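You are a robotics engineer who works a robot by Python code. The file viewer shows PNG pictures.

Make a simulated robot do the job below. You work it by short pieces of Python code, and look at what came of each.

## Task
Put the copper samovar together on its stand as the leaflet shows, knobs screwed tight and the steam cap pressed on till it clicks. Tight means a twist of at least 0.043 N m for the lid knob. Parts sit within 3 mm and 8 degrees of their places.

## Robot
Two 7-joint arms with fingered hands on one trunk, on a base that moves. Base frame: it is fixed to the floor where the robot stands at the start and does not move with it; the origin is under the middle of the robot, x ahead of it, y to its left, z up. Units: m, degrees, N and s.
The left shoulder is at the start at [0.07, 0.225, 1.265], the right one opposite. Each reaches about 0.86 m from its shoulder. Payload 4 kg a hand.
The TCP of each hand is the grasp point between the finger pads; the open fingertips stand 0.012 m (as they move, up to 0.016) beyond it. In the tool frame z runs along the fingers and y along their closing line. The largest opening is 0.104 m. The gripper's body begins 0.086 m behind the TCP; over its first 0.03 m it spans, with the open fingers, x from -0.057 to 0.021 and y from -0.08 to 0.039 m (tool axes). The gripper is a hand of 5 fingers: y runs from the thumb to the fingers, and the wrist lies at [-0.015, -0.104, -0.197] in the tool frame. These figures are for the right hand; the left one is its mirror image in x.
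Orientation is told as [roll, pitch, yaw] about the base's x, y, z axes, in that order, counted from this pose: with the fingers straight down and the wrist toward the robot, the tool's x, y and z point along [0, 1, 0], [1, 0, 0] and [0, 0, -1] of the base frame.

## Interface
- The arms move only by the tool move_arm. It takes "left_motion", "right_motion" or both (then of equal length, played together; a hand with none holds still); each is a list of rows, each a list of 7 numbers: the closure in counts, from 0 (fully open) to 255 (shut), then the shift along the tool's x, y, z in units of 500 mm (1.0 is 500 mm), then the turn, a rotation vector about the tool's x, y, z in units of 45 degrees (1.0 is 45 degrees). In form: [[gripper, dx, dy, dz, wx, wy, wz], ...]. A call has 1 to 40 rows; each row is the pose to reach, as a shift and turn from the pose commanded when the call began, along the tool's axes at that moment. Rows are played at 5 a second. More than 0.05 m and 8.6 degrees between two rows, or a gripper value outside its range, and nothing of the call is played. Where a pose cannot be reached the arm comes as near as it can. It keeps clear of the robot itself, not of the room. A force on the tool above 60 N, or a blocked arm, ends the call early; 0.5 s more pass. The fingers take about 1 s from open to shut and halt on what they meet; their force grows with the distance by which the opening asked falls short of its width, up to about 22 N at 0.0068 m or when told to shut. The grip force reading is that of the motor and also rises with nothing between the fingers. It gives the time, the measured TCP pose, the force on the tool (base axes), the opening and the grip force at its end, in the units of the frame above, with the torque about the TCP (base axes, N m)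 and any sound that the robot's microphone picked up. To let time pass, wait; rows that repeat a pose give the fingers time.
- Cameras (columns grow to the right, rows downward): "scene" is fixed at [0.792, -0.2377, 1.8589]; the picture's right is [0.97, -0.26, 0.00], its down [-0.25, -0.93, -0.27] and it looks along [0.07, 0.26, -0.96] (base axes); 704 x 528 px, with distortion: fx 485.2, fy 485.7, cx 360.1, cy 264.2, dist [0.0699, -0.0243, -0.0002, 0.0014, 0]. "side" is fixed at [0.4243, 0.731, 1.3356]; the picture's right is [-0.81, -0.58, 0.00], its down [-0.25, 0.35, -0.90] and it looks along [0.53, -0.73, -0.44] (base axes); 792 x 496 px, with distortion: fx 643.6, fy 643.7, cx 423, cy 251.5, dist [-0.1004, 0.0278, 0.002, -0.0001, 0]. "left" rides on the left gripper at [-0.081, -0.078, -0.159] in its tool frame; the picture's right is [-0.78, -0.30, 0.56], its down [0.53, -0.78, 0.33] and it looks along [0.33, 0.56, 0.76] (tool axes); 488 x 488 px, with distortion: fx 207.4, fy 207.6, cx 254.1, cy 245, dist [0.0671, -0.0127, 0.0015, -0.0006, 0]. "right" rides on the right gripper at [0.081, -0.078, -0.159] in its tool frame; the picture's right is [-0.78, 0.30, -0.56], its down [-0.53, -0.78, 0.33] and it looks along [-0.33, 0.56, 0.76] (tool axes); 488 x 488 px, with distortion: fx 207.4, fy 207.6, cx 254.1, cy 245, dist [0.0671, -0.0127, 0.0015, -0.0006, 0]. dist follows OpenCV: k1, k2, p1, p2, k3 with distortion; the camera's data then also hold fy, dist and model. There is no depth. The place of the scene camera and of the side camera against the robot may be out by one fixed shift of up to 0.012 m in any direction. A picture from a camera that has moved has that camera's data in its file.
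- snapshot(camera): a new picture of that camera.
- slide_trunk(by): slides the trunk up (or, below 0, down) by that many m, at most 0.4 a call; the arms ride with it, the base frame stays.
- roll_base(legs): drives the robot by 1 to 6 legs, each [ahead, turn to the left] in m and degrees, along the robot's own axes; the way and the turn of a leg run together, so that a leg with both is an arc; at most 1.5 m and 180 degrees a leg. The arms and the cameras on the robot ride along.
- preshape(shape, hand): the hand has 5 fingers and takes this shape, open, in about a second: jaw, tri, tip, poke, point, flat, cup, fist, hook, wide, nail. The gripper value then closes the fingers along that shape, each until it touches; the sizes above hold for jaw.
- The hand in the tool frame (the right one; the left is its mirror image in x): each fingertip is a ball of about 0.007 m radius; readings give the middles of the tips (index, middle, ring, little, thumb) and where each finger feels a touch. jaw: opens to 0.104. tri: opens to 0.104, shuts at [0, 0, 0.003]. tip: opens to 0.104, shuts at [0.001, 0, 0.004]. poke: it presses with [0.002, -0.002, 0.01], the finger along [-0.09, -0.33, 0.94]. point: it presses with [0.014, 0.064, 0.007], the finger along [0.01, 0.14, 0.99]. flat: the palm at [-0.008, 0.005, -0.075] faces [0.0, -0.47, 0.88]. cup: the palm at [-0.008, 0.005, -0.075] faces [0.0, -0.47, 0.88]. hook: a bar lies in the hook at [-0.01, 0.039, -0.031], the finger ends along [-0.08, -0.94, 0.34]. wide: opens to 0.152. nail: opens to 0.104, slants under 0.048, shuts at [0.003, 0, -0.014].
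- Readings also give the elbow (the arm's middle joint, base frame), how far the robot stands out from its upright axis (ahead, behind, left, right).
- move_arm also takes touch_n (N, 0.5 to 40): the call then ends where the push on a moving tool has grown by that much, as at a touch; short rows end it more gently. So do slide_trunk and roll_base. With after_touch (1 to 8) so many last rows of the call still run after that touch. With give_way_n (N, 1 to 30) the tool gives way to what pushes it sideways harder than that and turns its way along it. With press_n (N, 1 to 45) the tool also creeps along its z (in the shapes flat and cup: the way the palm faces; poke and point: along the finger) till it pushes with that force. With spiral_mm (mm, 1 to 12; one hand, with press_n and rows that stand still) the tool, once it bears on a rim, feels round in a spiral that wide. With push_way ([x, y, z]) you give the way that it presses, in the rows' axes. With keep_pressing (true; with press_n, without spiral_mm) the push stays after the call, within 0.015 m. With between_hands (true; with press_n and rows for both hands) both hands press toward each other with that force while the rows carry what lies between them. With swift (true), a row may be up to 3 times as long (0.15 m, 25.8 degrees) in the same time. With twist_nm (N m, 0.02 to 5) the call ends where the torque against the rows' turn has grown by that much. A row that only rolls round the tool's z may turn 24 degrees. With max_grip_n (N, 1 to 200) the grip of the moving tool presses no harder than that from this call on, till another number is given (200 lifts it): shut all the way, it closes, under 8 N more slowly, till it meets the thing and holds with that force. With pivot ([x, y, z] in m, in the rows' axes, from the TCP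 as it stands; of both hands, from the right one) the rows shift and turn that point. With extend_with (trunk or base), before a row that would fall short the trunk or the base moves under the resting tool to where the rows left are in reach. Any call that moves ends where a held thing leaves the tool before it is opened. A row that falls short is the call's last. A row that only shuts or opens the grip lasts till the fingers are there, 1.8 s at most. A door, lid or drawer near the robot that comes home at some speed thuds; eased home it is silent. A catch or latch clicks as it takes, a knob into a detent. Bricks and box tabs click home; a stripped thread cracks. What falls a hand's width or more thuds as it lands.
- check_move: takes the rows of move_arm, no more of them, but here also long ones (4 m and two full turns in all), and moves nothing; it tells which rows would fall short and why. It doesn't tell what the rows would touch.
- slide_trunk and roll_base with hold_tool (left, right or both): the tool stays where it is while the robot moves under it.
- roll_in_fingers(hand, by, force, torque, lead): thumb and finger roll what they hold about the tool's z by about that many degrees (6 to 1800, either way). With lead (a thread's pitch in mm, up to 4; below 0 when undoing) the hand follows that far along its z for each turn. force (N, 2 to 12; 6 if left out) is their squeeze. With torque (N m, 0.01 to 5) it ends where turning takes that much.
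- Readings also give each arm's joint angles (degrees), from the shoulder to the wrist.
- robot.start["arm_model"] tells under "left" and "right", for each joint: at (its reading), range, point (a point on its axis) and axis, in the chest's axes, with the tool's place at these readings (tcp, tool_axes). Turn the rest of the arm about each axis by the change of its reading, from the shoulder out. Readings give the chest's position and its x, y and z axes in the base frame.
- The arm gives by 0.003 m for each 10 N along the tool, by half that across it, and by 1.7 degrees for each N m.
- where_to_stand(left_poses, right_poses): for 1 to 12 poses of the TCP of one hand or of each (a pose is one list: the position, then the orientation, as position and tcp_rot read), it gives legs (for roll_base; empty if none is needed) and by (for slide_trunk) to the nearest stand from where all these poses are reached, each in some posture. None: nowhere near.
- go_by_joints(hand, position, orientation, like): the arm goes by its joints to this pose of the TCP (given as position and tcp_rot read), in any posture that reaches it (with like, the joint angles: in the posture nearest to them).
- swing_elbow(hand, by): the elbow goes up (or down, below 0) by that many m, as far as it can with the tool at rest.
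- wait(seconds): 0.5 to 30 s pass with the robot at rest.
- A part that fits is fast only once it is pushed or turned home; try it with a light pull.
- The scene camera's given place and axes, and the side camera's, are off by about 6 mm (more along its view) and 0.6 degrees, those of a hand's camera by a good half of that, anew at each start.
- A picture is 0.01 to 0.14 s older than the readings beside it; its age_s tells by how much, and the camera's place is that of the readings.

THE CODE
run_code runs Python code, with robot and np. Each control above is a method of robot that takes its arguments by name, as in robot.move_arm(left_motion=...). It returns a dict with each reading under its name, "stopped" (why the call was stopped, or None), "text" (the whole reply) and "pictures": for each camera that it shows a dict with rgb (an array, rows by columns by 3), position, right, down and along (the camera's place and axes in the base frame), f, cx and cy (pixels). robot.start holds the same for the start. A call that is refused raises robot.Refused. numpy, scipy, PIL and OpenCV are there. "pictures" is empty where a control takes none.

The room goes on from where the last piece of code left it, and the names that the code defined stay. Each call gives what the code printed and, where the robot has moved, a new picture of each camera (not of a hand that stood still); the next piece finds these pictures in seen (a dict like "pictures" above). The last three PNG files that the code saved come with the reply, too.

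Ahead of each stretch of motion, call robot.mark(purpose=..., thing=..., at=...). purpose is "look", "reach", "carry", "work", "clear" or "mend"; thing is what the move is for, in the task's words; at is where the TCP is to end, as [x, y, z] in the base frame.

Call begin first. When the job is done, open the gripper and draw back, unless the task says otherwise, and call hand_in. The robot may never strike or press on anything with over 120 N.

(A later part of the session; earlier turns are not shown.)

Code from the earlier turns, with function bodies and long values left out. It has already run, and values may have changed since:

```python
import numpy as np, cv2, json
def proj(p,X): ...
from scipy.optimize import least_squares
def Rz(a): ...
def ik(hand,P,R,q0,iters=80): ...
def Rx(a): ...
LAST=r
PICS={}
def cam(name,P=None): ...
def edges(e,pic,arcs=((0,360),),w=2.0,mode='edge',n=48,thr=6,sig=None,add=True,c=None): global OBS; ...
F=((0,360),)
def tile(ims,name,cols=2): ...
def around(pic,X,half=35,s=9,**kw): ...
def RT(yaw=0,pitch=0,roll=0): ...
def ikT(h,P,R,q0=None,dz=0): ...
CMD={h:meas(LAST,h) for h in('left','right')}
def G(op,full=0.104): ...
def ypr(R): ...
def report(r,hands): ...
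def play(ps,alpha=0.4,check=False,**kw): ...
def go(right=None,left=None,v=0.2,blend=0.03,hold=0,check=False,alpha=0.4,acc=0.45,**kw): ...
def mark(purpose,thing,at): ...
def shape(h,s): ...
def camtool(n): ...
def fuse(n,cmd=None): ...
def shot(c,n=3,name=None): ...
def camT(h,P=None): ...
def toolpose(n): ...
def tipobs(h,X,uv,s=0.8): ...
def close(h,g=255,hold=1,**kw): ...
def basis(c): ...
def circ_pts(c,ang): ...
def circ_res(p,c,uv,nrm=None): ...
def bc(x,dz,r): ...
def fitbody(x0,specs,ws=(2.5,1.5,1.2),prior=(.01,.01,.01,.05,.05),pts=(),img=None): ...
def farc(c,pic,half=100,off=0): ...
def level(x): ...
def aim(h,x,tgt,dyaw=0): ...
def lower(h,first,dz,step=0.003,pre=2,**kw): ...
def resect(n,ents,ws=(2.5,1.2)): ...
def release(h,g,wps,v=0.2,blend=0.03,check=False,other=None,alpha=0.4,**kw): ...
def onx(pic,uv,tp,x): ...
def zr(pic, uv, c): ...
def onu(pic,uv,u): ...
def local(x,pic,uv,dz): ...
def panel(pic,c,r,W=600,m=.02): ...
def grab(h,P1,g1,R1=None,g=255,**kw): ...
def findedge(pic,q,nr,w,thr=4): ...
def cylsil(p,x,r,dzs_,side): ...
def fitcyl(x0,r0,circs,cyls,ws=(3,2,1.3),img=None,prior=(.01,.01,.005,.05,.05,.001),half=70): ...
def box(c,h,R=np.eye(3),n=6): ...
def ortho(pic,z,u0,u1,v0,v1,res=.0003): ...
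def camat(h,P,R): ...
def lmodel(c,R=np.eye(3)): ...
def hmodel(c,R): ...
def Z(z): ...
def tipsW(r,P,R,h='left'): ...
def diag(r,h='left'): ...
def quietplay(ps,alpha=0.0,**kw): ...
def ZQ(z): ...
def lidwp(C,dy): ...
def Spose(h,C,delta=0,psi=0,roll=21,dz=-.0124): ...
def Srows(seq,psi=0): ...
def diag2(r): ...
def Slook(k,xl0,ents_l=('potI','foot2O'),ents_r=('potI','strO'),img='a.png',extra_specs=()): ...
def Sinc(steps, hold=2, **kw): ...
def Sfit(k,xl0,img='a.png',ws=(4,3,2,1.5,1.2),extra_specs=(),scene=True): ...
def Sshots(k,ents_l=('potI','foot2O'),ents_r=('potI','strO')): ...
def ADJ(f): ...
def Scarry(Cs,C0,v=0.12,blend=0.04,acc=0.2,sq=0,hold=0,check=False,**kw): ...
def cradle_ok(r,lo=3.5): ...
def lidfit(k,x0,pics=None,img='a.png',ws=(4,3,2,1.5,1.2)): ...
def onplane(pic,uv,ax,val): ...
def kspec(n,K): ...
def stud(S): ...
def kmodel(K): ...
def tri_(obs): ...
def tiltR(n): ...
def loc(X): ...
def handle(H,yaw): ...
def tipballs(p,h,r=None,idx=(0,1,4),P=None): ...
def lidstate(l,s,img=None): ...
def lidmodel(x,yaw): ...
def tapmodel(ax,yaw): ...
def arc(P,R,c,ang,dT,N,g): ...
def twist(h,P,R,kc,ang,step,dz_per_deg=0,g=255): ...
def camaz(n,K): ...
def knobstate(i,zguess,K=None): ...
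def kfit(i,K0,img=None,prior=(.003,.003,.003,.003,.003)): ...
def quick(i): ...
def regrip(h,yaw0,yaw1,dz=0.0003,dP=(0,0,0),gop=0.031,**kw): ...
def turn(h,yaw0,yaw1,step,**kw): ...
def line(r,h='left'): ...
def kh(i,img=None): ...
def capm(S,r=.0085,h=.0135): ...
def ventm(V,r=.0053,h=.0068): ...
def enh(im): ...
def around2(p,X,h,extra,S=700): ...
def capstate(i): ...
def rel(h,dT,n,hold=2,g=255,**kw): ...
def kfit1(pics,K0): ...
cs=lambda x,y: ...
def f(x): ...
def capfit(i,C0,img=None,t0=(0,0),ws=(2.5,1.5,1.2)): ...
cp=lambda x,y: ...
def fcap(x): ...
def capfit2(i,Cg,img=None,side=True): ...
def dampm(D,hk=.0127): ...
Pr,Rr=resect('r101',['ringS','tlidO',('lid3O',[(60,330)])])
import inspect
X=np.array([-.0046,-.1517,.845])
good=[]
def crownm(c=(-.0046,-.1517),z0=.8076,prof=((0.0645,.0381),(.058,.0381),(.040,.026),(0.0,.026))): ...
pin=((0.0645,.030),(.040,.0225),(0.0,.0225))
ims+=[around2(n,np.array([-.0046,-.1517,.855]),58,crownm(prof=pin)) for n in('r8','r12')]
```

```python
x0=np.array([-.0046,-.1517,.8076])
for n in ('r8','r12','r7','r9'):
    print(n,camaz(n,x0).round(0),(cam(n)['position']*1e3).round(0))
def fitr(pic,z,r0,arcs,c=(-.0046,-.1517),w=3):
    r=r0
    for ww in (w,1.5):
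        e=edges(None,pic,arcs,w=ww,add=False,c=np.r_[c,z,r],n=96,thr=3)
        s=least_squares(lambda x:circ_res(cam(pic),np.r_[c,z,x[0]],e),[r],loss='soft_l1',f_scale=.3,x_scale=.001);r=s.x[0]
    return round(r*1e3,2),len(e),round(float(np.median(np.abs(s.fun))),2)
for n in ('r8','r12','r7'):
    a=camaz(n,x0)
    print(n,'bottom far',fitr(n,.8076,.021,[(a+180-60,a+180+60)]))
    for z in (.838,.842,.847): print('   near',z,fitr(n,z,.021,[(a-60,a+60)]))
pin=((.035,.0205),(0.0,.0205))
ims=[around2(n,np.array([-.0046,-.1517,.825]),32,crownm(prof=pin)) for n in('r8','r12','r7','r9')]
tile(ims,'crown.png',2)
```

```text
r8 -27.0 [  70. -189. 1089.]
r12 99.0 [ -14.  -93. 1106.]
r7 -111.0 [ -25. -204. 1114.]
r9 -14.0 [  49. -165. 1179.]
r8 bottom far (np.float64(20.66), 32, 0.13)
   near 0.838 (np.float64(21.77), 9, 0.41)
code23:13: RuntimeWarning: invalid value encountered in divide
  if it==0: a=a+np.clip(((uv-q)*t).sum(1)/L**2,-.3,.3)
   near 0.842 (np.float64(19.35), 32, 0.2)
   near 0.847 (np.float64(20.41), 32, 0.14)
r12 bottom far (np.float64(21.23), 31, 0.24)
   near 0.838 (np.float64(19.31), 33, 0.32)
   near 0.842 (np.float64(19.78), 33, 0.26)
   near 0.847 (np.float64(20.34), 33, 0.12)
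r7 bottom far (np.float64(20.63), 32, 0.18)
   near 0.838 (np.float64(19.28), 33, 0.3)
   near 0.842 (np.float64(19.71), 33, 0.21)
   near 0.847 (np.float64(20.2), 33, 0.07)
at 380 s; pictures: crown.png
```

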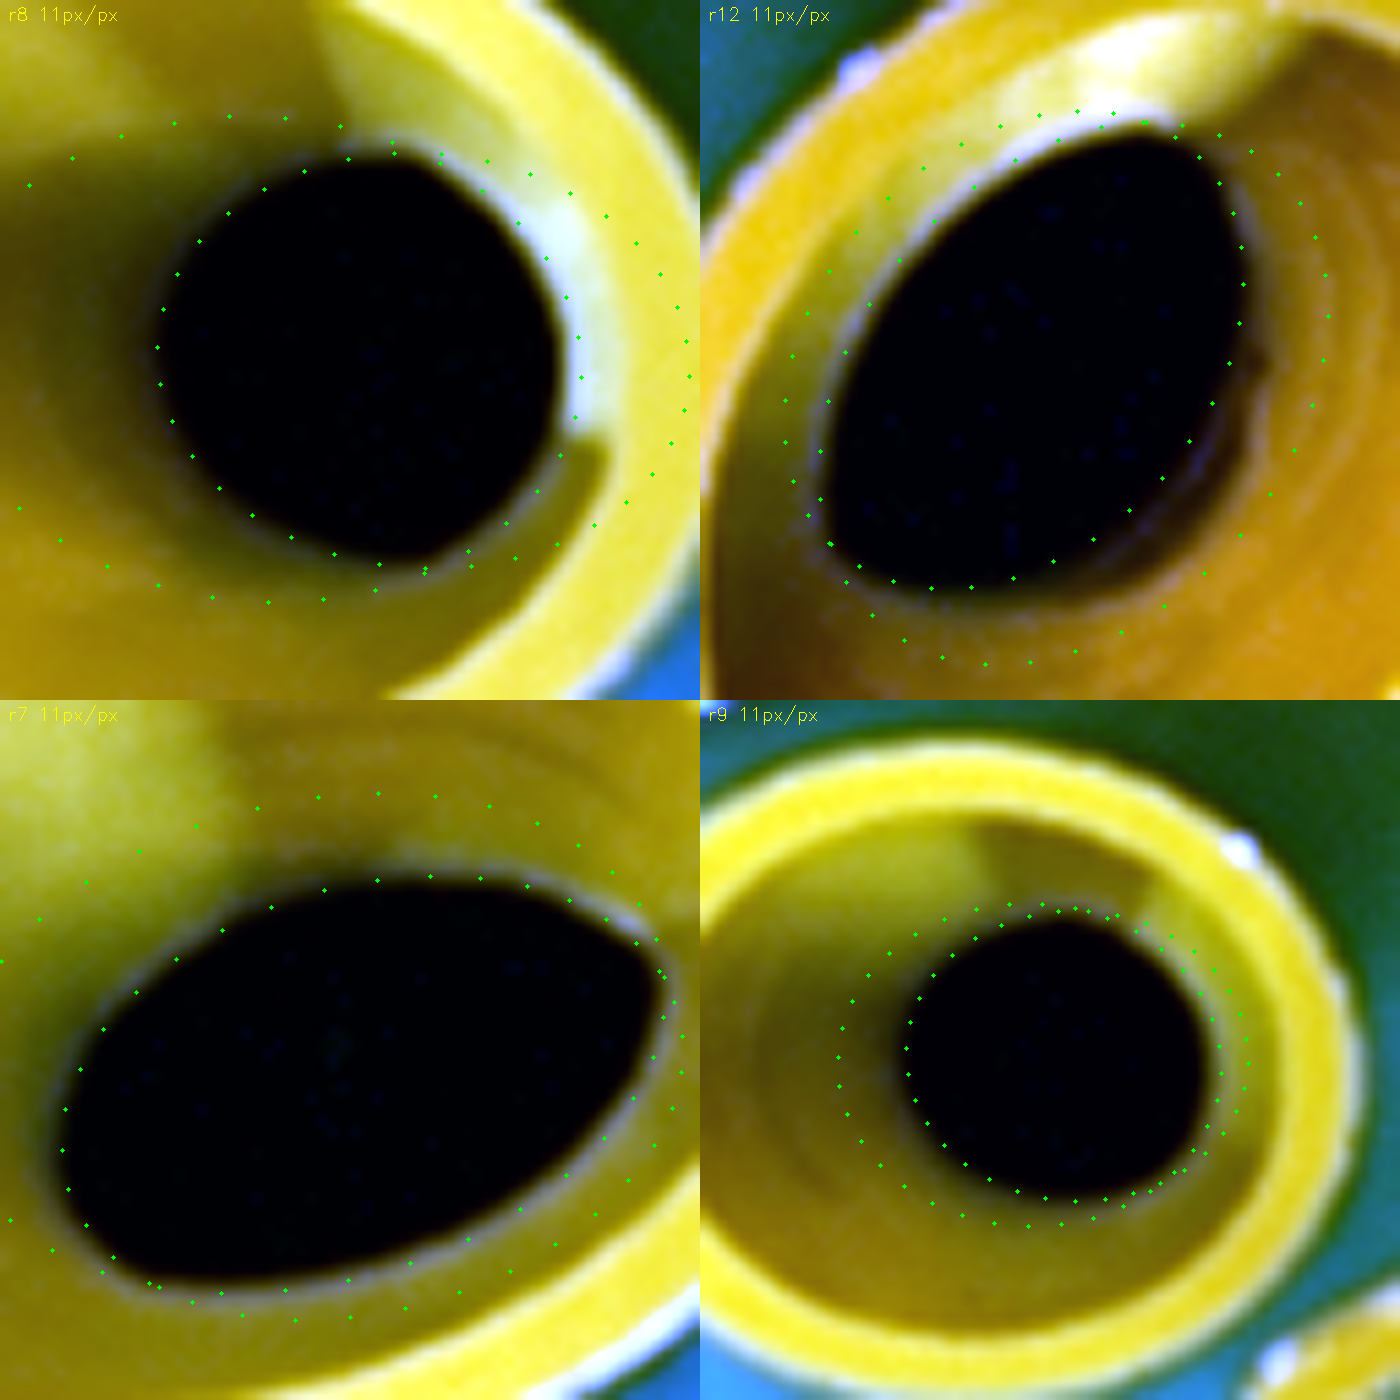

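```python
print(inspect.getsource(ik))
print([j['range'] for j in robot.start['arm_model']['right']['joints']] if 'joints' in robot.start['arm_model']['right'] else robot.start['arm_model']['right'])
poses={'crown pick':('right',(-.0046,-.1517,.872),RT(0,0,6)),'crown hover':('right',(0,-.008,1.122),RT(0,0,6)),'crown hover30':('right',(0,-.008,1.122),RT(30,0,6)),
'tlid pick':('right',(-.079,-.2225,.832),RT(20,0,0)),'tlid hover':('right',(0,-.008,1.165),RT(20,0,0)),
'pot pick':('left',(.0106,.1665,.838),RT(-90,0,0)),'pot hover':('left',(0,-.008,1.115),RT(0,0,0)),
'str pick':('left',(-.085,.322,.835),RT(-30,0,0)),'str hover':('left',(0,-.008,1.16),RT(-30,0,0)),
'bowl pick':('left',(-.168,.316,.832),RT(-40,0,0))}
for k,(h,P,R) in poses.items():
    for dz in (0,.06,.12):
        o=ikT(h,P,R,dz=dz);print(k,dz,[np.round(a,3) if np.ndim(a)==0 else np.round(a,0) for a in o])
```

```text
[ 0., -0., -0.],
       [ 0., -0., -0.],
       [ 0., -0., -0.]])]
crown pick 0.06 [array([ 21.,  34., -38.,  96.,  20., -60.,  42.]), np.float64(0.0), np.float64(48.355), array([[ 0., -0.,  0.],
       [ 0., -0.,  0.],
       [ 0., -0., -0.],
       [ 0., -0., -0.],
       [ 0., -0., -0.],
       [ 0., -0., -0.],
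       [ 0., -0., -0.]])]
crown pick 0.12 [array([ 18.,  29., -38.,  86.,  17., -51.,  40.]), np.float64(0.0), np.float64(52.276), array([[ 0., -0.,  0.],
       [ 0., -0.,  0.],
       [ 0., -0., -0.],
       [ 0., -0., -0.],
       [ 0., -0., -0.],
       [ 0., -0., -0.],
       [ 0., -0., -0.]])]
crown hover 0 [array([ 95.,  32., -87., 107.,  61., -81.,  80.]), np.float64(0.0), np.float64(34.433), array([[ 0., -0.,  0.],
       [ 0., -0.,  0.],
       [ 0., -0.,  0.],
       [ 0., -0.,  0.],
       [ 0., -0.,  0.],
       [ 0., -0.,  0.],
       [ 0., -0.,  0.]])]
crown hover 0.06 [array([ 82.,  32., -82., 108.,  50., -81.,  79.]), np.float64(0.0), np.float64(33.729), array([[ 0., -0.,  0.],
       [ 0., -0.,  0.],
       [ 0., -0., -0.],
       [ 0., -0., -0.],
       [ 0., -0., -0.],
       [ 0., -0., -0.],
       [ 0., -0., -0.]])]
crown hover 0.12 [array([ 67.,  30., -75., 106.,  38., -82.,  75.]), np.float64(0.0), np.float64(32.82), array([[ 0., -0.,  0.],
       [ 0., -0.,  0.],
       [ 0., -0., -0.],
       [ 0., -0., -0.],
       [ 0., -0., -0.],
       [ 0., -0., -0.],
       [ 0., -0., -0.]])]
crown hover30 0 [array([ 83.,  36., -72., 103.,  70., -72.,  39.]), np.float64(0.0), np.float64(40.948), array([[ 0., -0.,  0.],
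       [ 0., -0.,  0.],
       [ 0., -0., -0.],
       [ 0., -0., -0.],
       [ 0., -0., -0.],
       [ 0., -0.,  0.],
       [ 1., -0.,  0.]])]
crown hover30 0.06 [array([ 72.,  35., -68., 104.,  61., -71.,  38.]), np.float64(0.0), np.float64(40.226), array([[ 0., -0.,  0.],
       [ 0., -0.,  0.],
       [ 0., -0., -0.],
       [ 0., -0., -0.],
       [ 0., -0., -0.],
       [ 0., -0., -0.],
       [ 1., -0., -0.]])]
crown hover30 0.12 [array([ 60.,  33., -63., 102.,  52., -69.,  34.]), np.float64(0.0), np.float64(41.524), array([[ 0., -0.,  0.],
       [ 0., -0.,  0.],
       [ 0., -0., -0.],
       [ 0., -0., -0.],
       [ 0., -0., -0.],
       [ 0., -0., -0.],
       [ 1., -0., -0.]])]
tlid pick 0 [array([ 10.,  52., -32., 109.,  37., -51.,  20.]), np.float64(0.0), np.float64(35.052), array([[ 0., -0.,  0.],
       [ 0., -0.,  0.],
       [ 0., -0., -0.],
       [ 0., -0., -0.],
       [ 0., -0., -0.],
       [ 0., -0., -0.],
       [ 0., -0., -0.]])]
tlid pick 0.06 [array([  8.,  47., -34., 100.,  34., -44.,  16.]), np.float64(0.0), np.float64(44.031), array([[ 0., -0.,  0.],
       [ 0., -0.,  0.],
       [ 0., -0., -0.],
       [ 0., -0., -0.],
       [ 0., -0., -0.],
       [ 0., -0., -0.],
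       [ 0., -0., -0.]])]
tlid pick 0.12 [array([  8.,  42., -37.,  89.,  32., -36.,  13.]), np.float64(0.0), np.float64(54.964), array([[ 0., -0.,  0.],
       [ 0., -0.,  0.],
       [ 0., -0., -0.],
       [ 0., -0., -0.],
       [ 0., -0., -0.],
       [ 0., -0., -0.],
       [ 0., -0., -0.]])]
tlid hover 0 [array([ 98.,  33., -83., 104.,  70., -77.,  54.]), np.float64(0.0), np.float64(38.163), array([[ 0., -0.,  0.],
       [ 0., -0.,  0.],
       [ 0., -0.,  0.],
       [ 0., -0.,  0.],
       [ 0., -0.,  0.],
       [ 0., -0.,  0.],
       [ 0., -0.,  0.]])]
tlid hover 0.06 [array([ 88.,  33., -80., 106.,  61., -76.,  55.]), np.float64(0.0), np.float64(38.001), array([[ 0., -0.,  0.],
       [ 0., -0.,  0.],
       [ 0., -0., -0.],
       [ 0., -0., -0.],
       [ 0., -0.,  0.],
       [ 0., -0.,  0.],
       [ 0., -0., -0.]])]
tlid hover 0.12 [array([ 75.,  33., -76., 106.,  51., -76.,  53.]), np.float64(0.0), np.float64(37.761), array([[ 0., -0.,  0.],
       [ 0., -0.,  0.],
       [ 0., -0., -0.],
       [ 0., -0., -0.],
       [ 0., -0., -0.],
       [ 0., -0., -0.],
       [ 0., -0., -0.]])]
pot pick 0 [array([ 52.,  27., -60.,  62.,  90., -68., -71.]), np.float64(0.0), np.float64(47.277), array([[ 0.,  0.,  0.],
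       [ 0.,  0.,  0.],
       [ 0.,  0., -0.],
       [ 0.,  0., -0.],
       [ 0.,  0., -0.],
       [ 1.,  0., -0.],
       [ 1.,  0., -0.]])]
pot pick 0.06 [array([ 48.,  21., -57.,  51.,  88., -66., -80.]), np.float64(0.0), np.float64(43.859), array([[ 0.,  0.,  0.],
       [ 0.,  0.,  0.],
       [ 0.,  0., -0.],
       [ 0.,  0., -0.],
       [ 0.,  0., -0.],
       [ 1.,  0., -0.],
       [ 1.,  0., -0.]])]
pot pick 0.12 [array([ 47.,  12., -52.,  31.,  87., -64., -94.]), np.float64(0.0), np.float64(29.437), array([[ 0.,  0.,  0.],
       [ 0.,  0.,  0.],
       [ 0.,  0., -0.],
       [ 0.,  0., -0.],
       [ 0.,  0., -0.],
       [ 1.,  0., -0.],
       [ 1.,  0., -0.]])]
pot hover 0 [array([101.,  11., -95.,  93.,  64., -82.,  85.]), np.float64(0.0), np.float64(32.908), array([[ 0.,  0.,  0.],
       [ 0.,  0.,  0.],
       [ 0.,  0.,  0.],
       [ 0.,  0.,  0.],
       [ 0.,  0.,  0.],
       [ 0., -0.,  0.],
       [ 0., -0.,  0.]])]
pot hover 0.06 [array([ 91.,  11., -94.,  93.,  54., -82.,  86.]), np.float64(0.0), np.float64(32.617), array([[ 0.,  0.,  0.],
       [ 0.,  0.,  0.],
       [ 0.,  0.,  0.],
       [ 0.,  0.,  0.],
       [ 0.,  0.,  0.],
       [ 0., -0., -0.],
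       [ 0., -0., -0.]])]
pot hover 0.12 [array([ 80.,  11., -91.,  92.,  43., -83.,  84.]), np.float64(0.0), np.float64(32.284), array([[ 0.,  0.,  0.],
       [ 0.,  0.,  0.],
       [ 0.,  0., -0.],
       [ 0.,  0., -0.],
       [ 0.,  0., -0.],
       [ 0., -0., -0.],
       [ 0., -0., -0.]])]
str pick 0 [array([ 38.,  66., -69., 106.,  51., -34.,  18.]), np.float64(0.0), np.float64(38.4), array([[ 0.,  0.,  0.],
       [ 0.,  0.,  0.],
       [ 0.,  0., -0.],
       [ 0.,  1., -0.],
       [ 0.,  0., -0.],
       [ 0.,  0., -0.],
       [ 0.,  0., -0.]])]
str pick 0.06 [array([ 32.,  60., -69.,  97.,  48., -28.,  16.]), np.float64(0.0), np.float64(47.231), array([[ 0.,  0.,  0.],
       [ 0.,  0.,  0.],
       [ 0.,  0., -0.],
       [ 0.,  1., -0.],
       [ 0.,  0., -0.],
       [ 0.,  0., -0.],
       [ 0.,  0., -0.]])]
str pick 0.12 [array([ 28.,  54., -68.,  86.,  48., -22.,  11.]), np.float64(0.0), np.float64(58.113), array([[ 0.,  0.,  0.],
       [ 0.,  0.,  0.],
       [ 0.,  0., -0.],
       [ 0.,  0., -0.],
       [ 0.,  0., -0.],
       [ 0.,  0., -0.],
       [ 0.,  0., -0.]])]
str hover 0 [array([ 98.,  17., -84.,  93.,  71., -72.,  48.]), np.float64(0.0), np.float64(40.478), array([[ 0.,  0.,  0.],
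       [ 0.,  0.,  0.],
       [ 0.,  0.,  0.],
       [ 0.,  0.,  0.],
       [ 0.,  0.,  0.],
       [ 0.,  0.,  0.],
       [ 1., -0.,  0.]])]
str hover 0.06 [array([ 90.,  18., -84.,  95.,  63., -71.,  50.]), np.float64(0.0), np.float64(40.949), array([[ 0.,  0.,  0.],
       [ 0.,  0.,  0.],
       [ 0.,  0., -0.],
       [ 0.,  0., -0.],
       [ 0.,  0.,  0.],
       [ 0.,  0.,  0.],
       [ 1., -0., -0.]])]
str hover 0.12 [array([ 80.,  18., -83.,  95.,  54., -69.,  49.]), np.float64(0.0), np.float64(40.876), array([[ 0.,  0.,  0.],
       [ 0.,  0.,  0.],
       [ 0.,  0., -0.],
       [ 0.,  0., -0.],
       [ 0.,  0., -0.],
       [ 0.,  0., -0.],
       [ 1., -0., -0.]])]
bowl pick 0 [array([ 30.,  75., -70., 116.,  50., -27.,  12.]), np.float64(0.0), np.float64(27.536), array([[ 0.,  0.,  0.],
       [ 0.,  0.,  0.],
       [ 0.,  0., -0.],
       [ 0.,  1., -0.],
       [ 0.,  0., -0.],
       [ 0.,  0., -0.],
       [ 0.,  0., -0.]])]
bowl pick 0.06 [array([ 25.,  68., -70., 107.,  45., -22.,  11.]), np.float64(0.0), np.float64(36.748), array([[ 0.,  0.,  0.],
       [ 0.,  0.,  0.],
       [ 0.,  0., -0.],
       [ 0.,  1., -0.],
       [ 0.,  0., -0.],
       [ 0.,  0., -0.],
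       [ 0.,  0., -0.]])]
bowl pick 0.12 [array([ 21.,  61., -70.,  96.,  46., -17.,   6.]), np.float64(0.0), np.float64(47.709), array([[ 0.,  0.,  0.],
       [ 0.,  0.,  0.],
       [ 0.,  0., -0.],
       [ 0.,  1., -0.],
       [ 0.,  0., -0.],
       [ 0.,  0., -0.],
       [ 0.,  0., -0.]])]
at 380 s; pictures: none, as the robot has not moved
```

```python
CMD['right']=(Pr,Rr)
P,R=CMD['right']
Rc=RT(0,0,4)
def first(h,g,wps,**kw): pass
w1=[(P+[0,0,.03],R)]
w2=[((-.005,-.12,1.078),RT(8,0,3)),((-.005,-.195,1.035),Rc),((-.0046,-.160,.905),Rc)]
release('right',G(.028),w1+w2,v=.2,check=True)
mark('clear','damper',P+[0,0,.03])
```

```text
every row is in reach
right fingertips at the last pose, as now bent (base frame): [[1.103, -0.101, 0.9], [1.096, -0.119, 0.962], [1.103, -0.135, 0.968], [1.107, -0.147, 0.971], [1.082, -0.111, 0.901]]
at 382 s; pictures: scene, side
```

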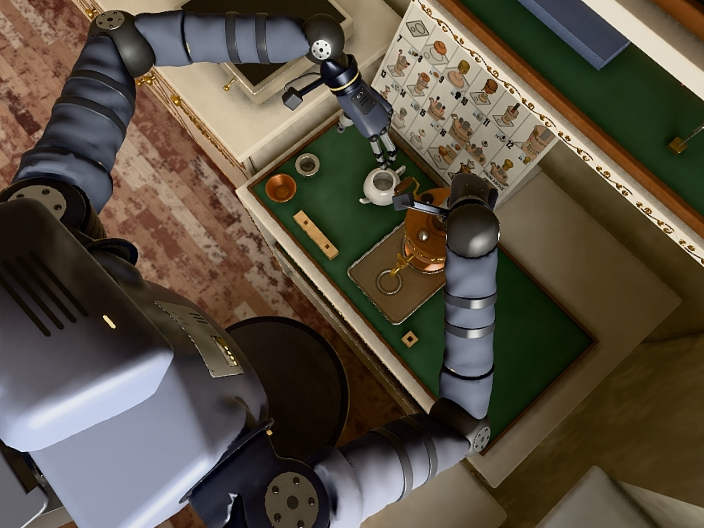

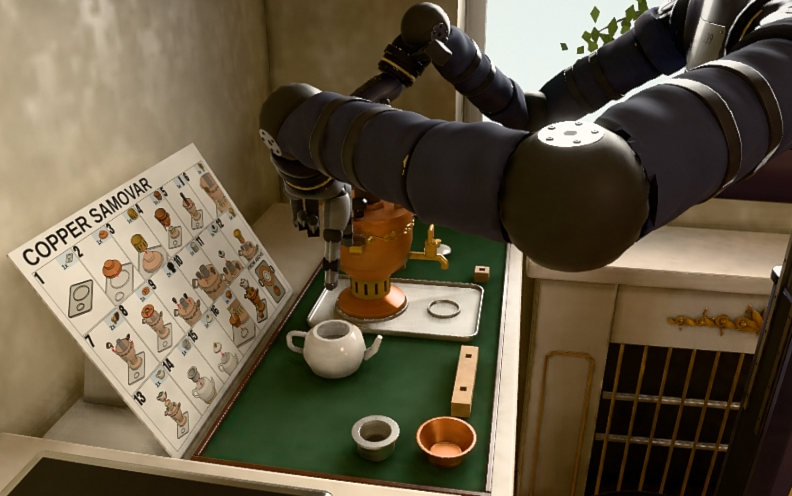

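```python
mark('clear','damper',P+[0,0,.012])
r=play({'right':[(P,R,G(.028)),(P+[0,0,.004],R,G(.028)),(P+[0,0,.012],R,G(.028))]},alpha=0.,max_grip_n=200)
mark('reach','crown',(-.0046,-.160,.905))
r=go(right=[(P+[0,-.004,.032],R,G(.028)),((-.005,-.12,1.078),RT(8,0,3),G(.06)),((-.005,-.195,1.035),Rc,0),((-.0046,-.160,.905),Rc,0)],v=.2)
shape('right','tri')
shot('right',3,'r103');shot('left',3,'l103')
```

```text
right miss mm [-1.  -0.9 -1.2] deg [ 0.03 -0.05 -0.24]
t 383.9 stopped: None
   right joints allow a turn about the tool's z of: [50.0, -170.0]
right P [   0.3  -11.2 1056.6] ypr [29.5  0.1  3. ] F [ 0.2 -0.7  0.4] M [0.03 0.02 0.01] open 0.028 grip 0.0 tip q [49.7, 19.6, -37.3, 104.2, 41.2, -92.4, 21.1]
right miss mm [ 1.  -0.9  0.3] deg [-0.1 -0.   0.1]
t 386.8 stopped: None
   right joints allow a turn about the tool's z of: [90.0, -200.0]
right P [  -3.6 -160.9  905.3] ypr [0.1 0.  3.9] F [0.2 0.  0.2] M [-0.02 -0.01 -0.01] open 0.0926 grip 0.1 tip q [23.7, 33.1, -29.2, 106.8, 23.3, -76.6, 36.4]
right tri 0.0993 [[0.0077, 0.0591, 0.0019], [-0.0095, 0.0533, 0.0048], [-0.0252, -0.0066, -0.0559], [-0.0364, -0.008, -0.0628], [0.0002, -0.0589, 0.0012]]
at 388 s; pictures: scene, right, side
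```

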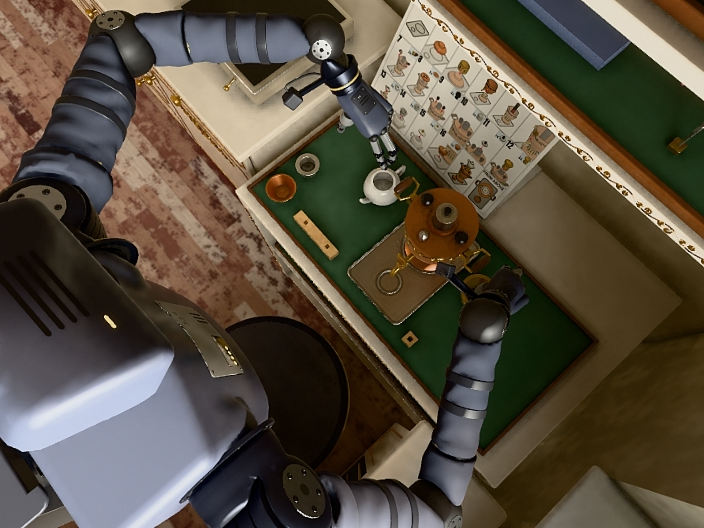

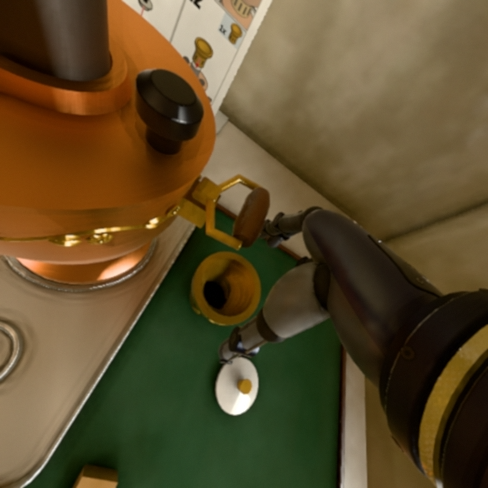

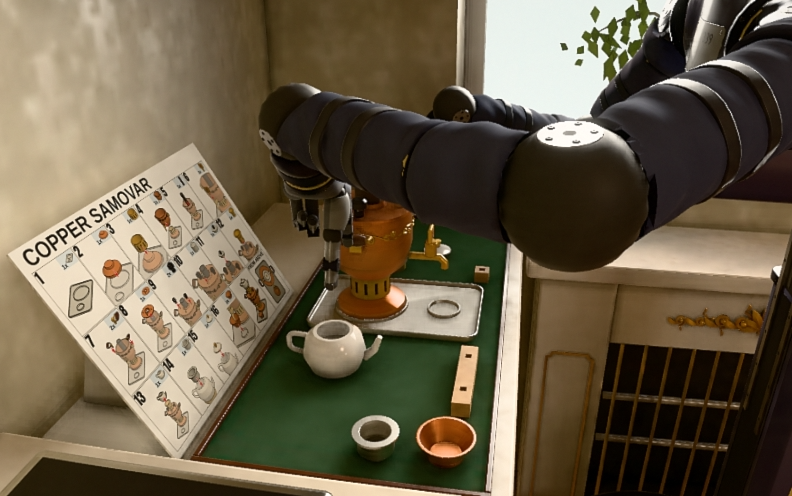

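```python
shot('scene',3,'c103')
Pr,Rr=resect('r103',['crownO','tlidO',('ringB',[(170,270)])])
Pl,Rl=resect('l103',['potI','strO','strI','ringS',('lid3O',[(60,200)])])
xd=fitbody([-.0004,-.0075,1.032],[(0,.0202,'l103',F),(0,.0202,'c103',F)],img='damp.png',prior=(.01,.01,.002,.02,.02))
ims=[around('r103',np.array([-.0046,-.1517,.86]),50,7,ents=['crownO','tlidO'],extra=tipballs('r103','right',P=(Pr,Rr))),around2('l103',np.array([0,-.008,1.02]),45,[])]
tile(ims,'t.png',2)
```

```text
r103 tool [  -4.2 -161.4  904.5] [0.01 0.04 3.75] corr [-0.2 -0.5 -1. ]
l103 tool [-15.2 207.1 998. ] [-79.98   0.44  -0.44] corr [-0.6  0.3 -0.1]
pos [   0.2   -8.4 1031.1] tilt deg [-0.  -0.3] sd [0.2 0.2 0.2] [0.6 0.5] res [('l103', 47, 0.17), ('c103', 48, 0.13)]
at 390 s; pictures: damp.png, t.png
```

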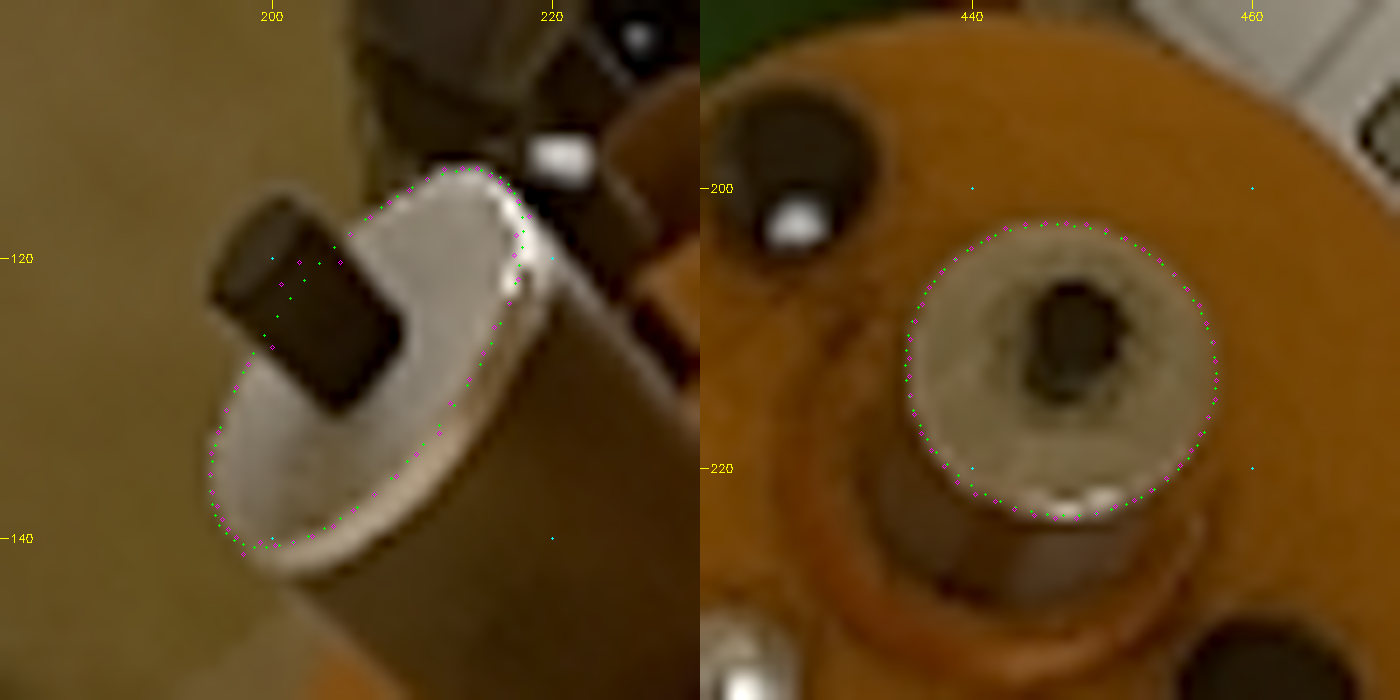

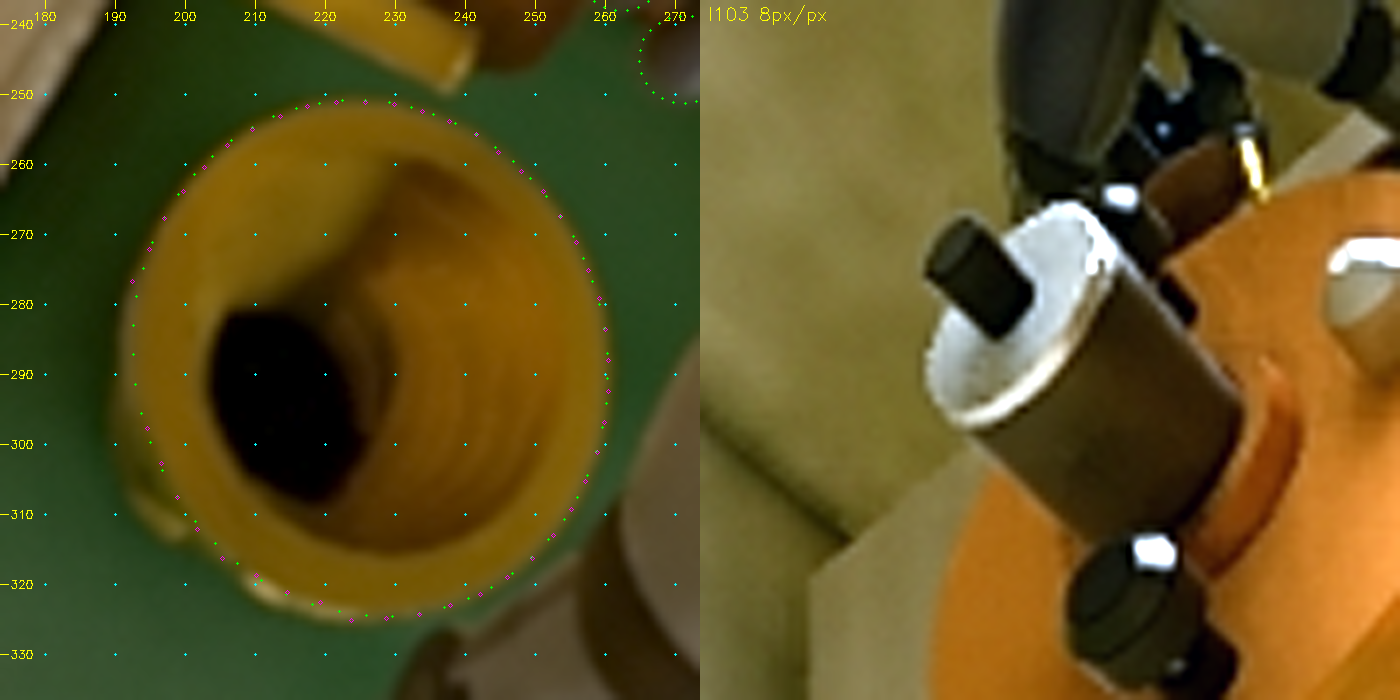

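```python
CMD['right']=(Pr,Rr)
Pg=np.array([-.0046,-.1519,.8712])
mark('reach','crown',Pg)
r=go(right=[(Pg+[0,0,.012],Rc,G(.097)),(Pg,Rc,G(.092))],v=.08,blend=.008,alpha=0.)
```

```text
right miss mm [-0.6  0.5 -0. ] deg [-0.2 -0.   0.1]
t 391.2 stopped: None
   right joints allow a turn about the tool's z of: [100.0, -200.0]
right P [  -5.2 -151.4  871.2] ypr [0.1 0.  3.8] F [0.4 0.1 0.5] M [ 0.01  0.03 -0.01] open 0.092 grip 0.1 tri q [21.6, 31.2, -30.9, 103.4, 20.0, -72.2, 36.9]
at 391 s; pictures: scene, right, side
```

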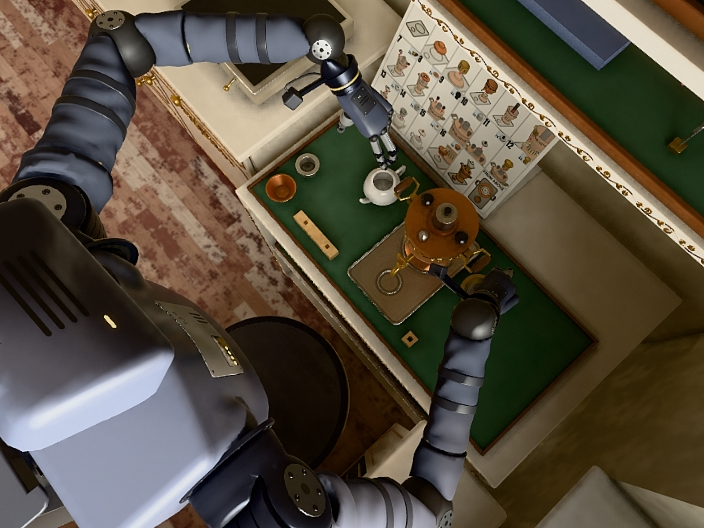

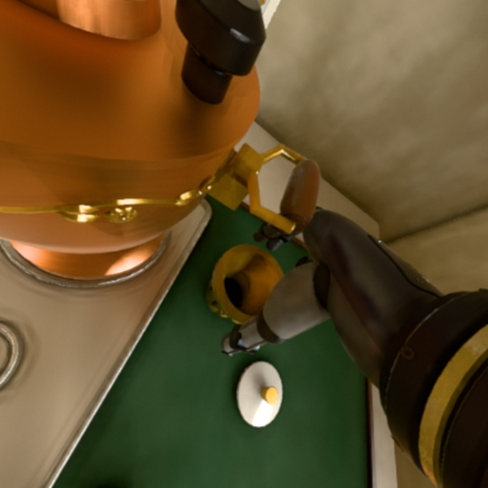

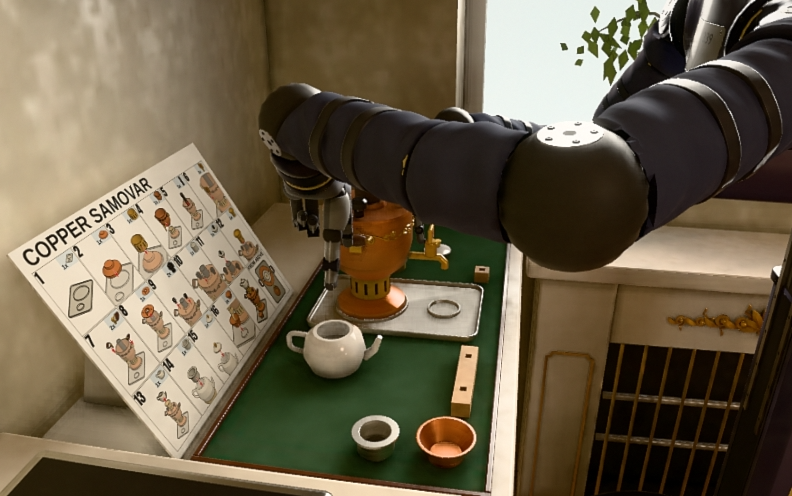

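```python
shot('right',3,'r104')
Pr,Rr=resect('r104',['crownO','tlidO'])
print(LAST['right_fingertips'])
for i in (0,1,4): print(((Pr+Rr@np.array(LAST['right_fingertips'][i]))*1e3).round(1))
tile([around('r104',np.array([-.0046,-.1517,.87]),70,7,ents=['crownO','tlidO'],extra=tipballs('r104','right',P=(Pr,Rr)))],'t.png',1)
```

```text
r104 tool [  -5.  -151.6  871.1] [0.06 0.01 3.84] corr [ 0.3 -0.3  0.4]
[[0.0095, 0.053, 0.0034], [-0.0092, 0.0534, 0.0041], [-0.0252, -0.0066, -0.0559], [-0.0364, -0.008, -0.0628], [0.0002, -0.054, 0.0028]]
[  48.  -141.9  868.3]
[  48.4 -160.5  866.3]
[ -59.  -151.3  868.3]
at 393 s; pictures: t.png
```

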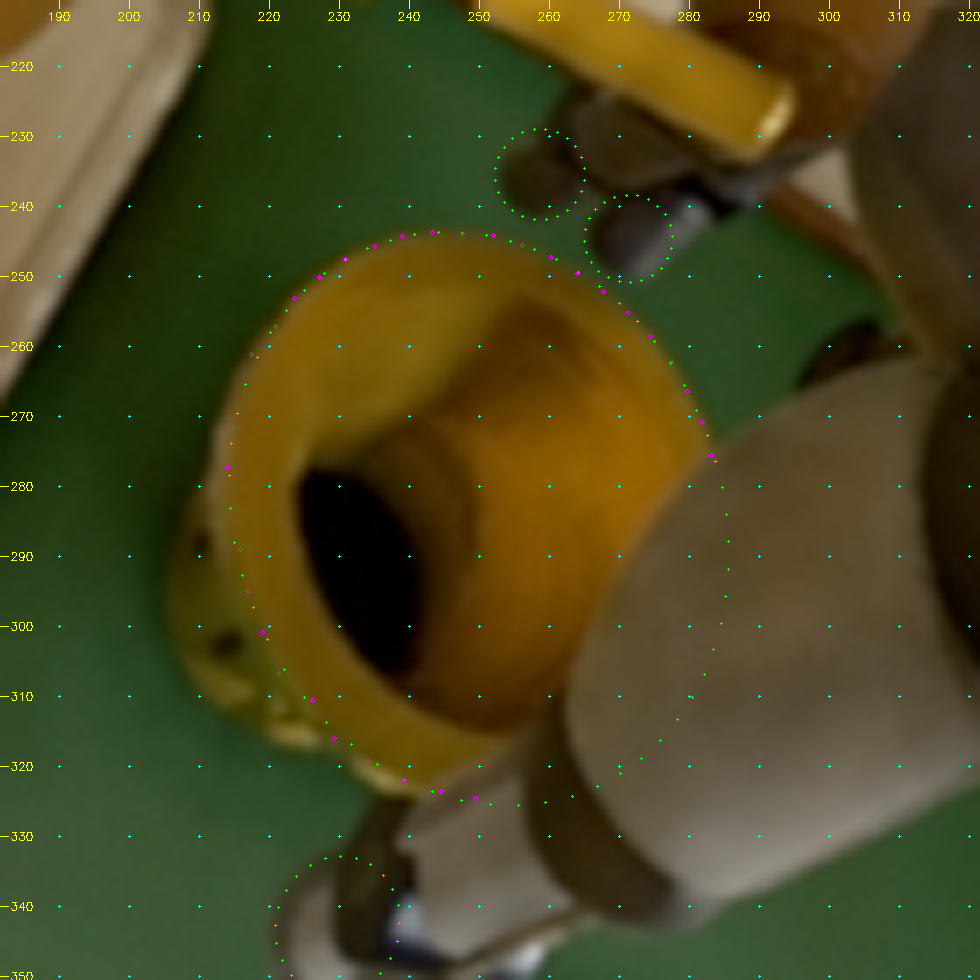

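```python
CMD['right']=(Pr,Rr)
Pg2=Pr+[0.0004,0,0.0010]
r=play({'right':[(Pg2,Rr,255)]*3},0.0,max_grip_n=14)
print(r['right_fingertips'],r.get('right_touch'))
shot('right',3,'r105')
Pr,Rr=resect('r105',['tlidO',('ringB',[(170,270)])])
xc=fitbody([-.0046,-.1517,.8721],[(0,.0381,'r105',[(-10,170)]),(0,.030,'r105',[(-10,170)])],img='t.png',prior=(.01,.01,.001,.02,.02))
```

```text
right miss mm [-1.3  0.1 -0.3] deg [-0.04 -0.11  0.04]
t 396.4 stopped: None
   left_mean force: [0.21, -0.08, 0.05]
   right_mean force: [0.07, -0.08, 0.35]
   right_touch: [[0.0063, 0.0345, 0.0037], [-0.008, 0.035, 0.0033], -, -, [-0.0009, -0.0393, 0.0029]]
   right joints allow a turn about the tool's z of: [90.0, -200.0]
right P [  -5.9 -151.6  871.8] ypr [ 0.1 -0.1  3.8] F [ 0.1 -0.6  0.1] M [ 0.01 -0.03  0.  ] open 0.0709 grip 7.6 tri q [21.7, 31.2, -30.9, 103.5, 20.0, -72.3, 36.9]
[[0.0089, 0.0406, 0.0034], [-0.0087, 0.0413, 0.0043], [-0.0252, -0.0066, -0.0559], [-0.0364, -0.008, -0.0628], [0.0001, -0.0451, 0.0029]] [[0.0063, 0.0345, 0.0037], [-0.008, 0.035, 0.0033], None, None, [-0.0009, -0.0393, 0.0029]]
r105 tool [  -4.8 -152.   871.2] [ 0.07 -0.06  3.79] corr [ 0.8 -0.4 -0.6]
pos [  -5.3 -152.1  871.8] tilt deg [1.1 0.2] sd [0.7 0.4 1.4] [1.  1.2] res [('r105', 20, 0.21), ('r105', 16, 0.18)]
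at 396 s; pictures: scene, right, side, t.png
```

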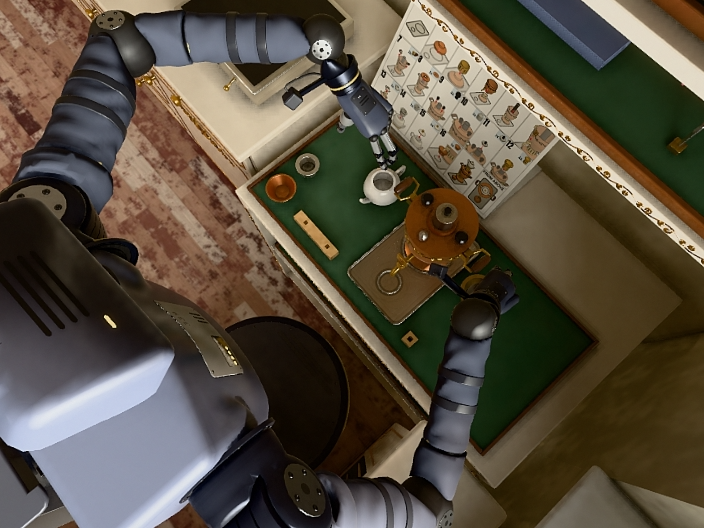

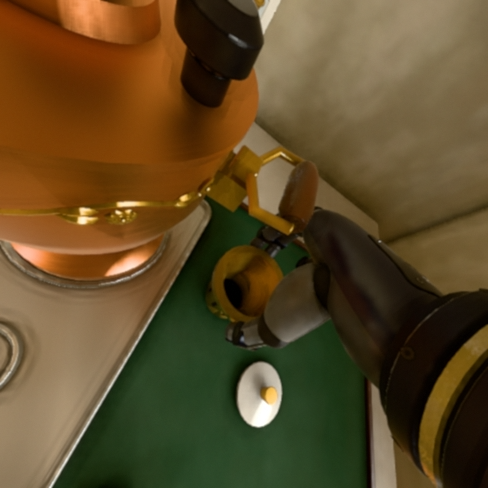

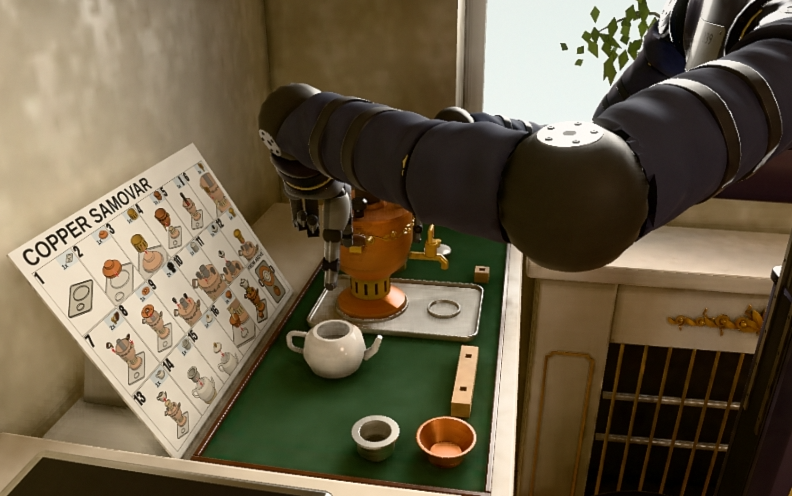

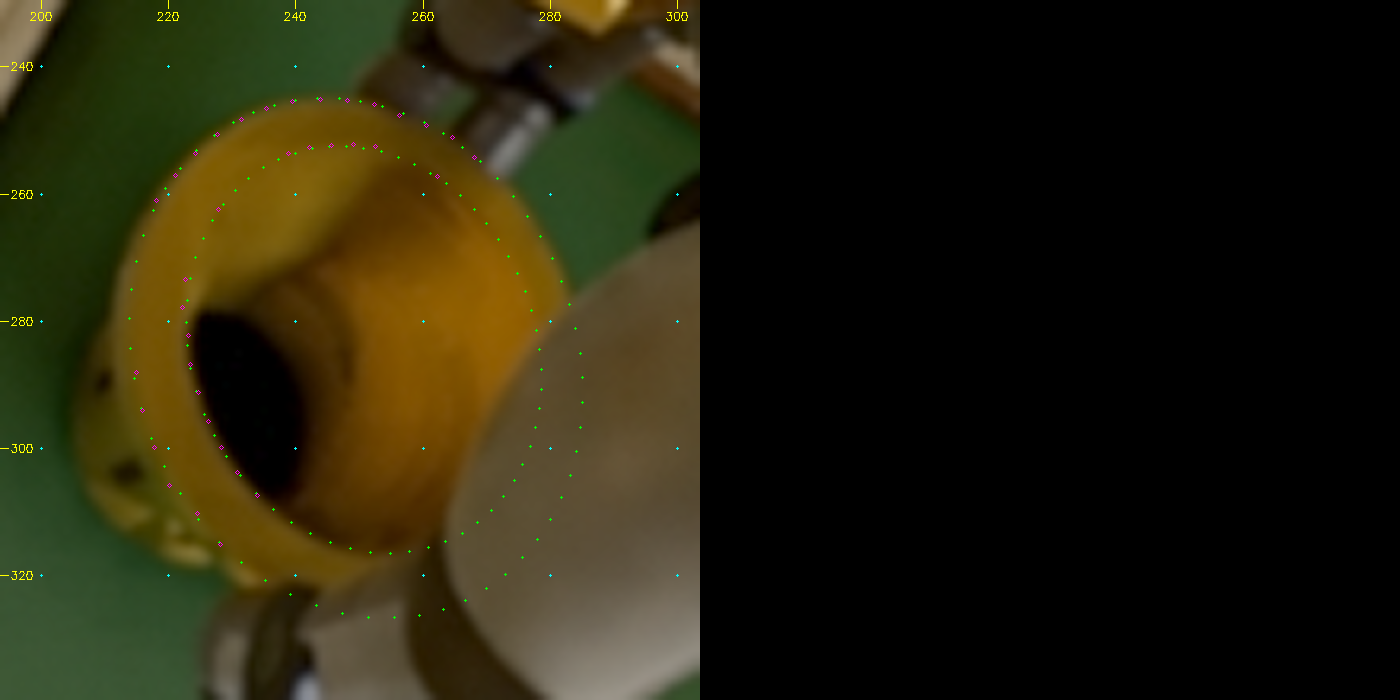

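```python
CMD['right']=(Pr,Rr)
Rh=Rz(20)@Rr
Ph=np.array([.0002,-.0084,1.1045])-Rh@np.array([0,-.0018,0])*[1,1,0]
wc=[(Pr+[0,-.004,.012],Rr),(Pr+[0,-.036,.06],Rr),(Pr+[0,-.036,.17],Rr),((-.003,-.11,1.128),Rz(10)@Rr),(Ph+[0,0,.024],Rh),(Ph,Rh)]
go(right=wc,v=.16,blend=.018,check=True)
```

```text
every row is in reach
right fingertips at the last pose, as now bent (base frame): [[1.054, 0.069, 1.103], [1.067, 0.057, 1.101], [1.05, 0.009, 1.169], [1.059, 0.001, 1.173], [1.003, 0.003, 1.103]]
at 398 s; pictures: scene, side
```

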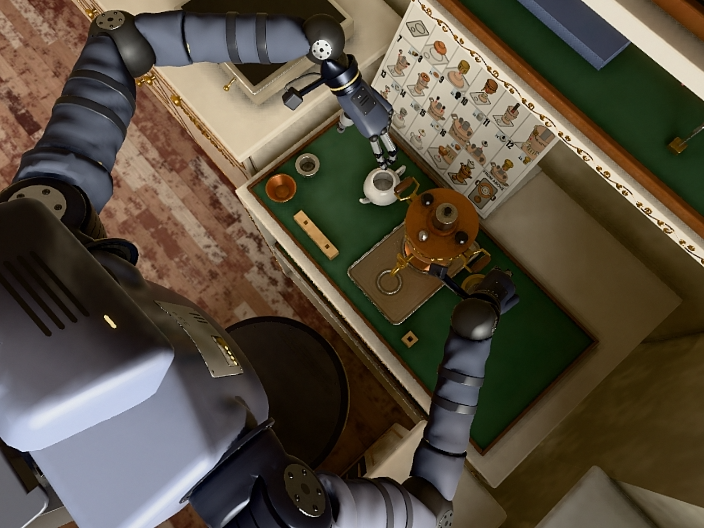

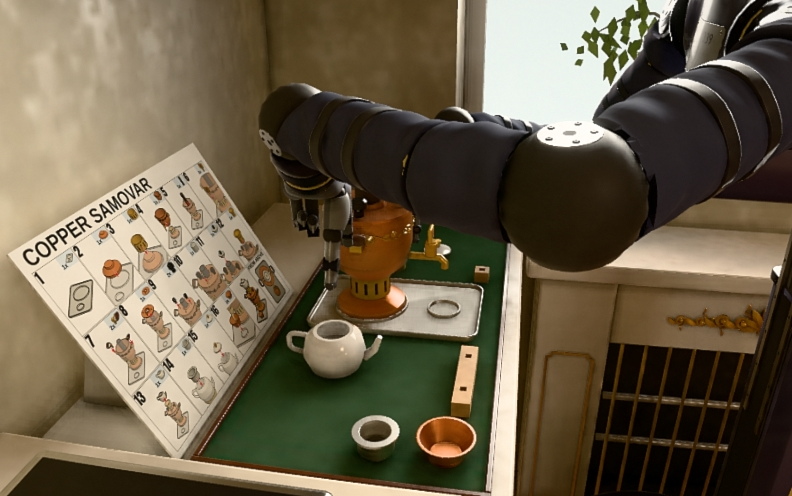

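```python
mark('carry','crown',Ph)
r=go(right=wc,v=.16,blend=.018,acc=.35,alpha=0.)
print(r['right_fingertips'],r.get('right_touch'))
shot('right',3,'r106');shot('left',3,'l106');shot('scene',3,'c106');shot('side',3,'s106')
X=np.array([0,-.008,1.07])
tile([around2('l106',X,55,[]),around2('r106',X,60,[])],'t.png',2)
```

```text
right miss mm [-0.6 -0.4  1.8] deg [ 0.37 -0.12 -0.17]
t 402.2 stopped: None
   right_touch: [[0.0082, 0.0368, 0.0043], [-0.0078, 0.0371, 0.0044], -, -, [-0.0015, -0.0373, 0.0026]]
   right joints allow a turn about the tool's z of: [150.0, -180.0]
right P [   1.3   -8.2 1106.3] ypr [19.9 -0.3  4.1] F [ 0.1  0.5 -0.9] M [0.   0.   0.02] open 0.0675 grip 13.7 tri q [57.0, 19.3, -39.7, 105.8, 40.6, -98.5, 34.5]
[[0.0089, 0.0406, 0.0034], [-0.0087, 0.0413, 0.0043], [-0.0252, -0.004, -0.0654], [-0.0375, -0.0044, -0.0696], [-0.0008, -0.0428, 0.0023]] [[0.0082, 0.0368, 0.0043], [-0.0078, 0.0371, 0.0044], None, None, [-0.0015, -0.0373, 0.0026]]
at 403 s; pictures: scene, right, side, t.png
```

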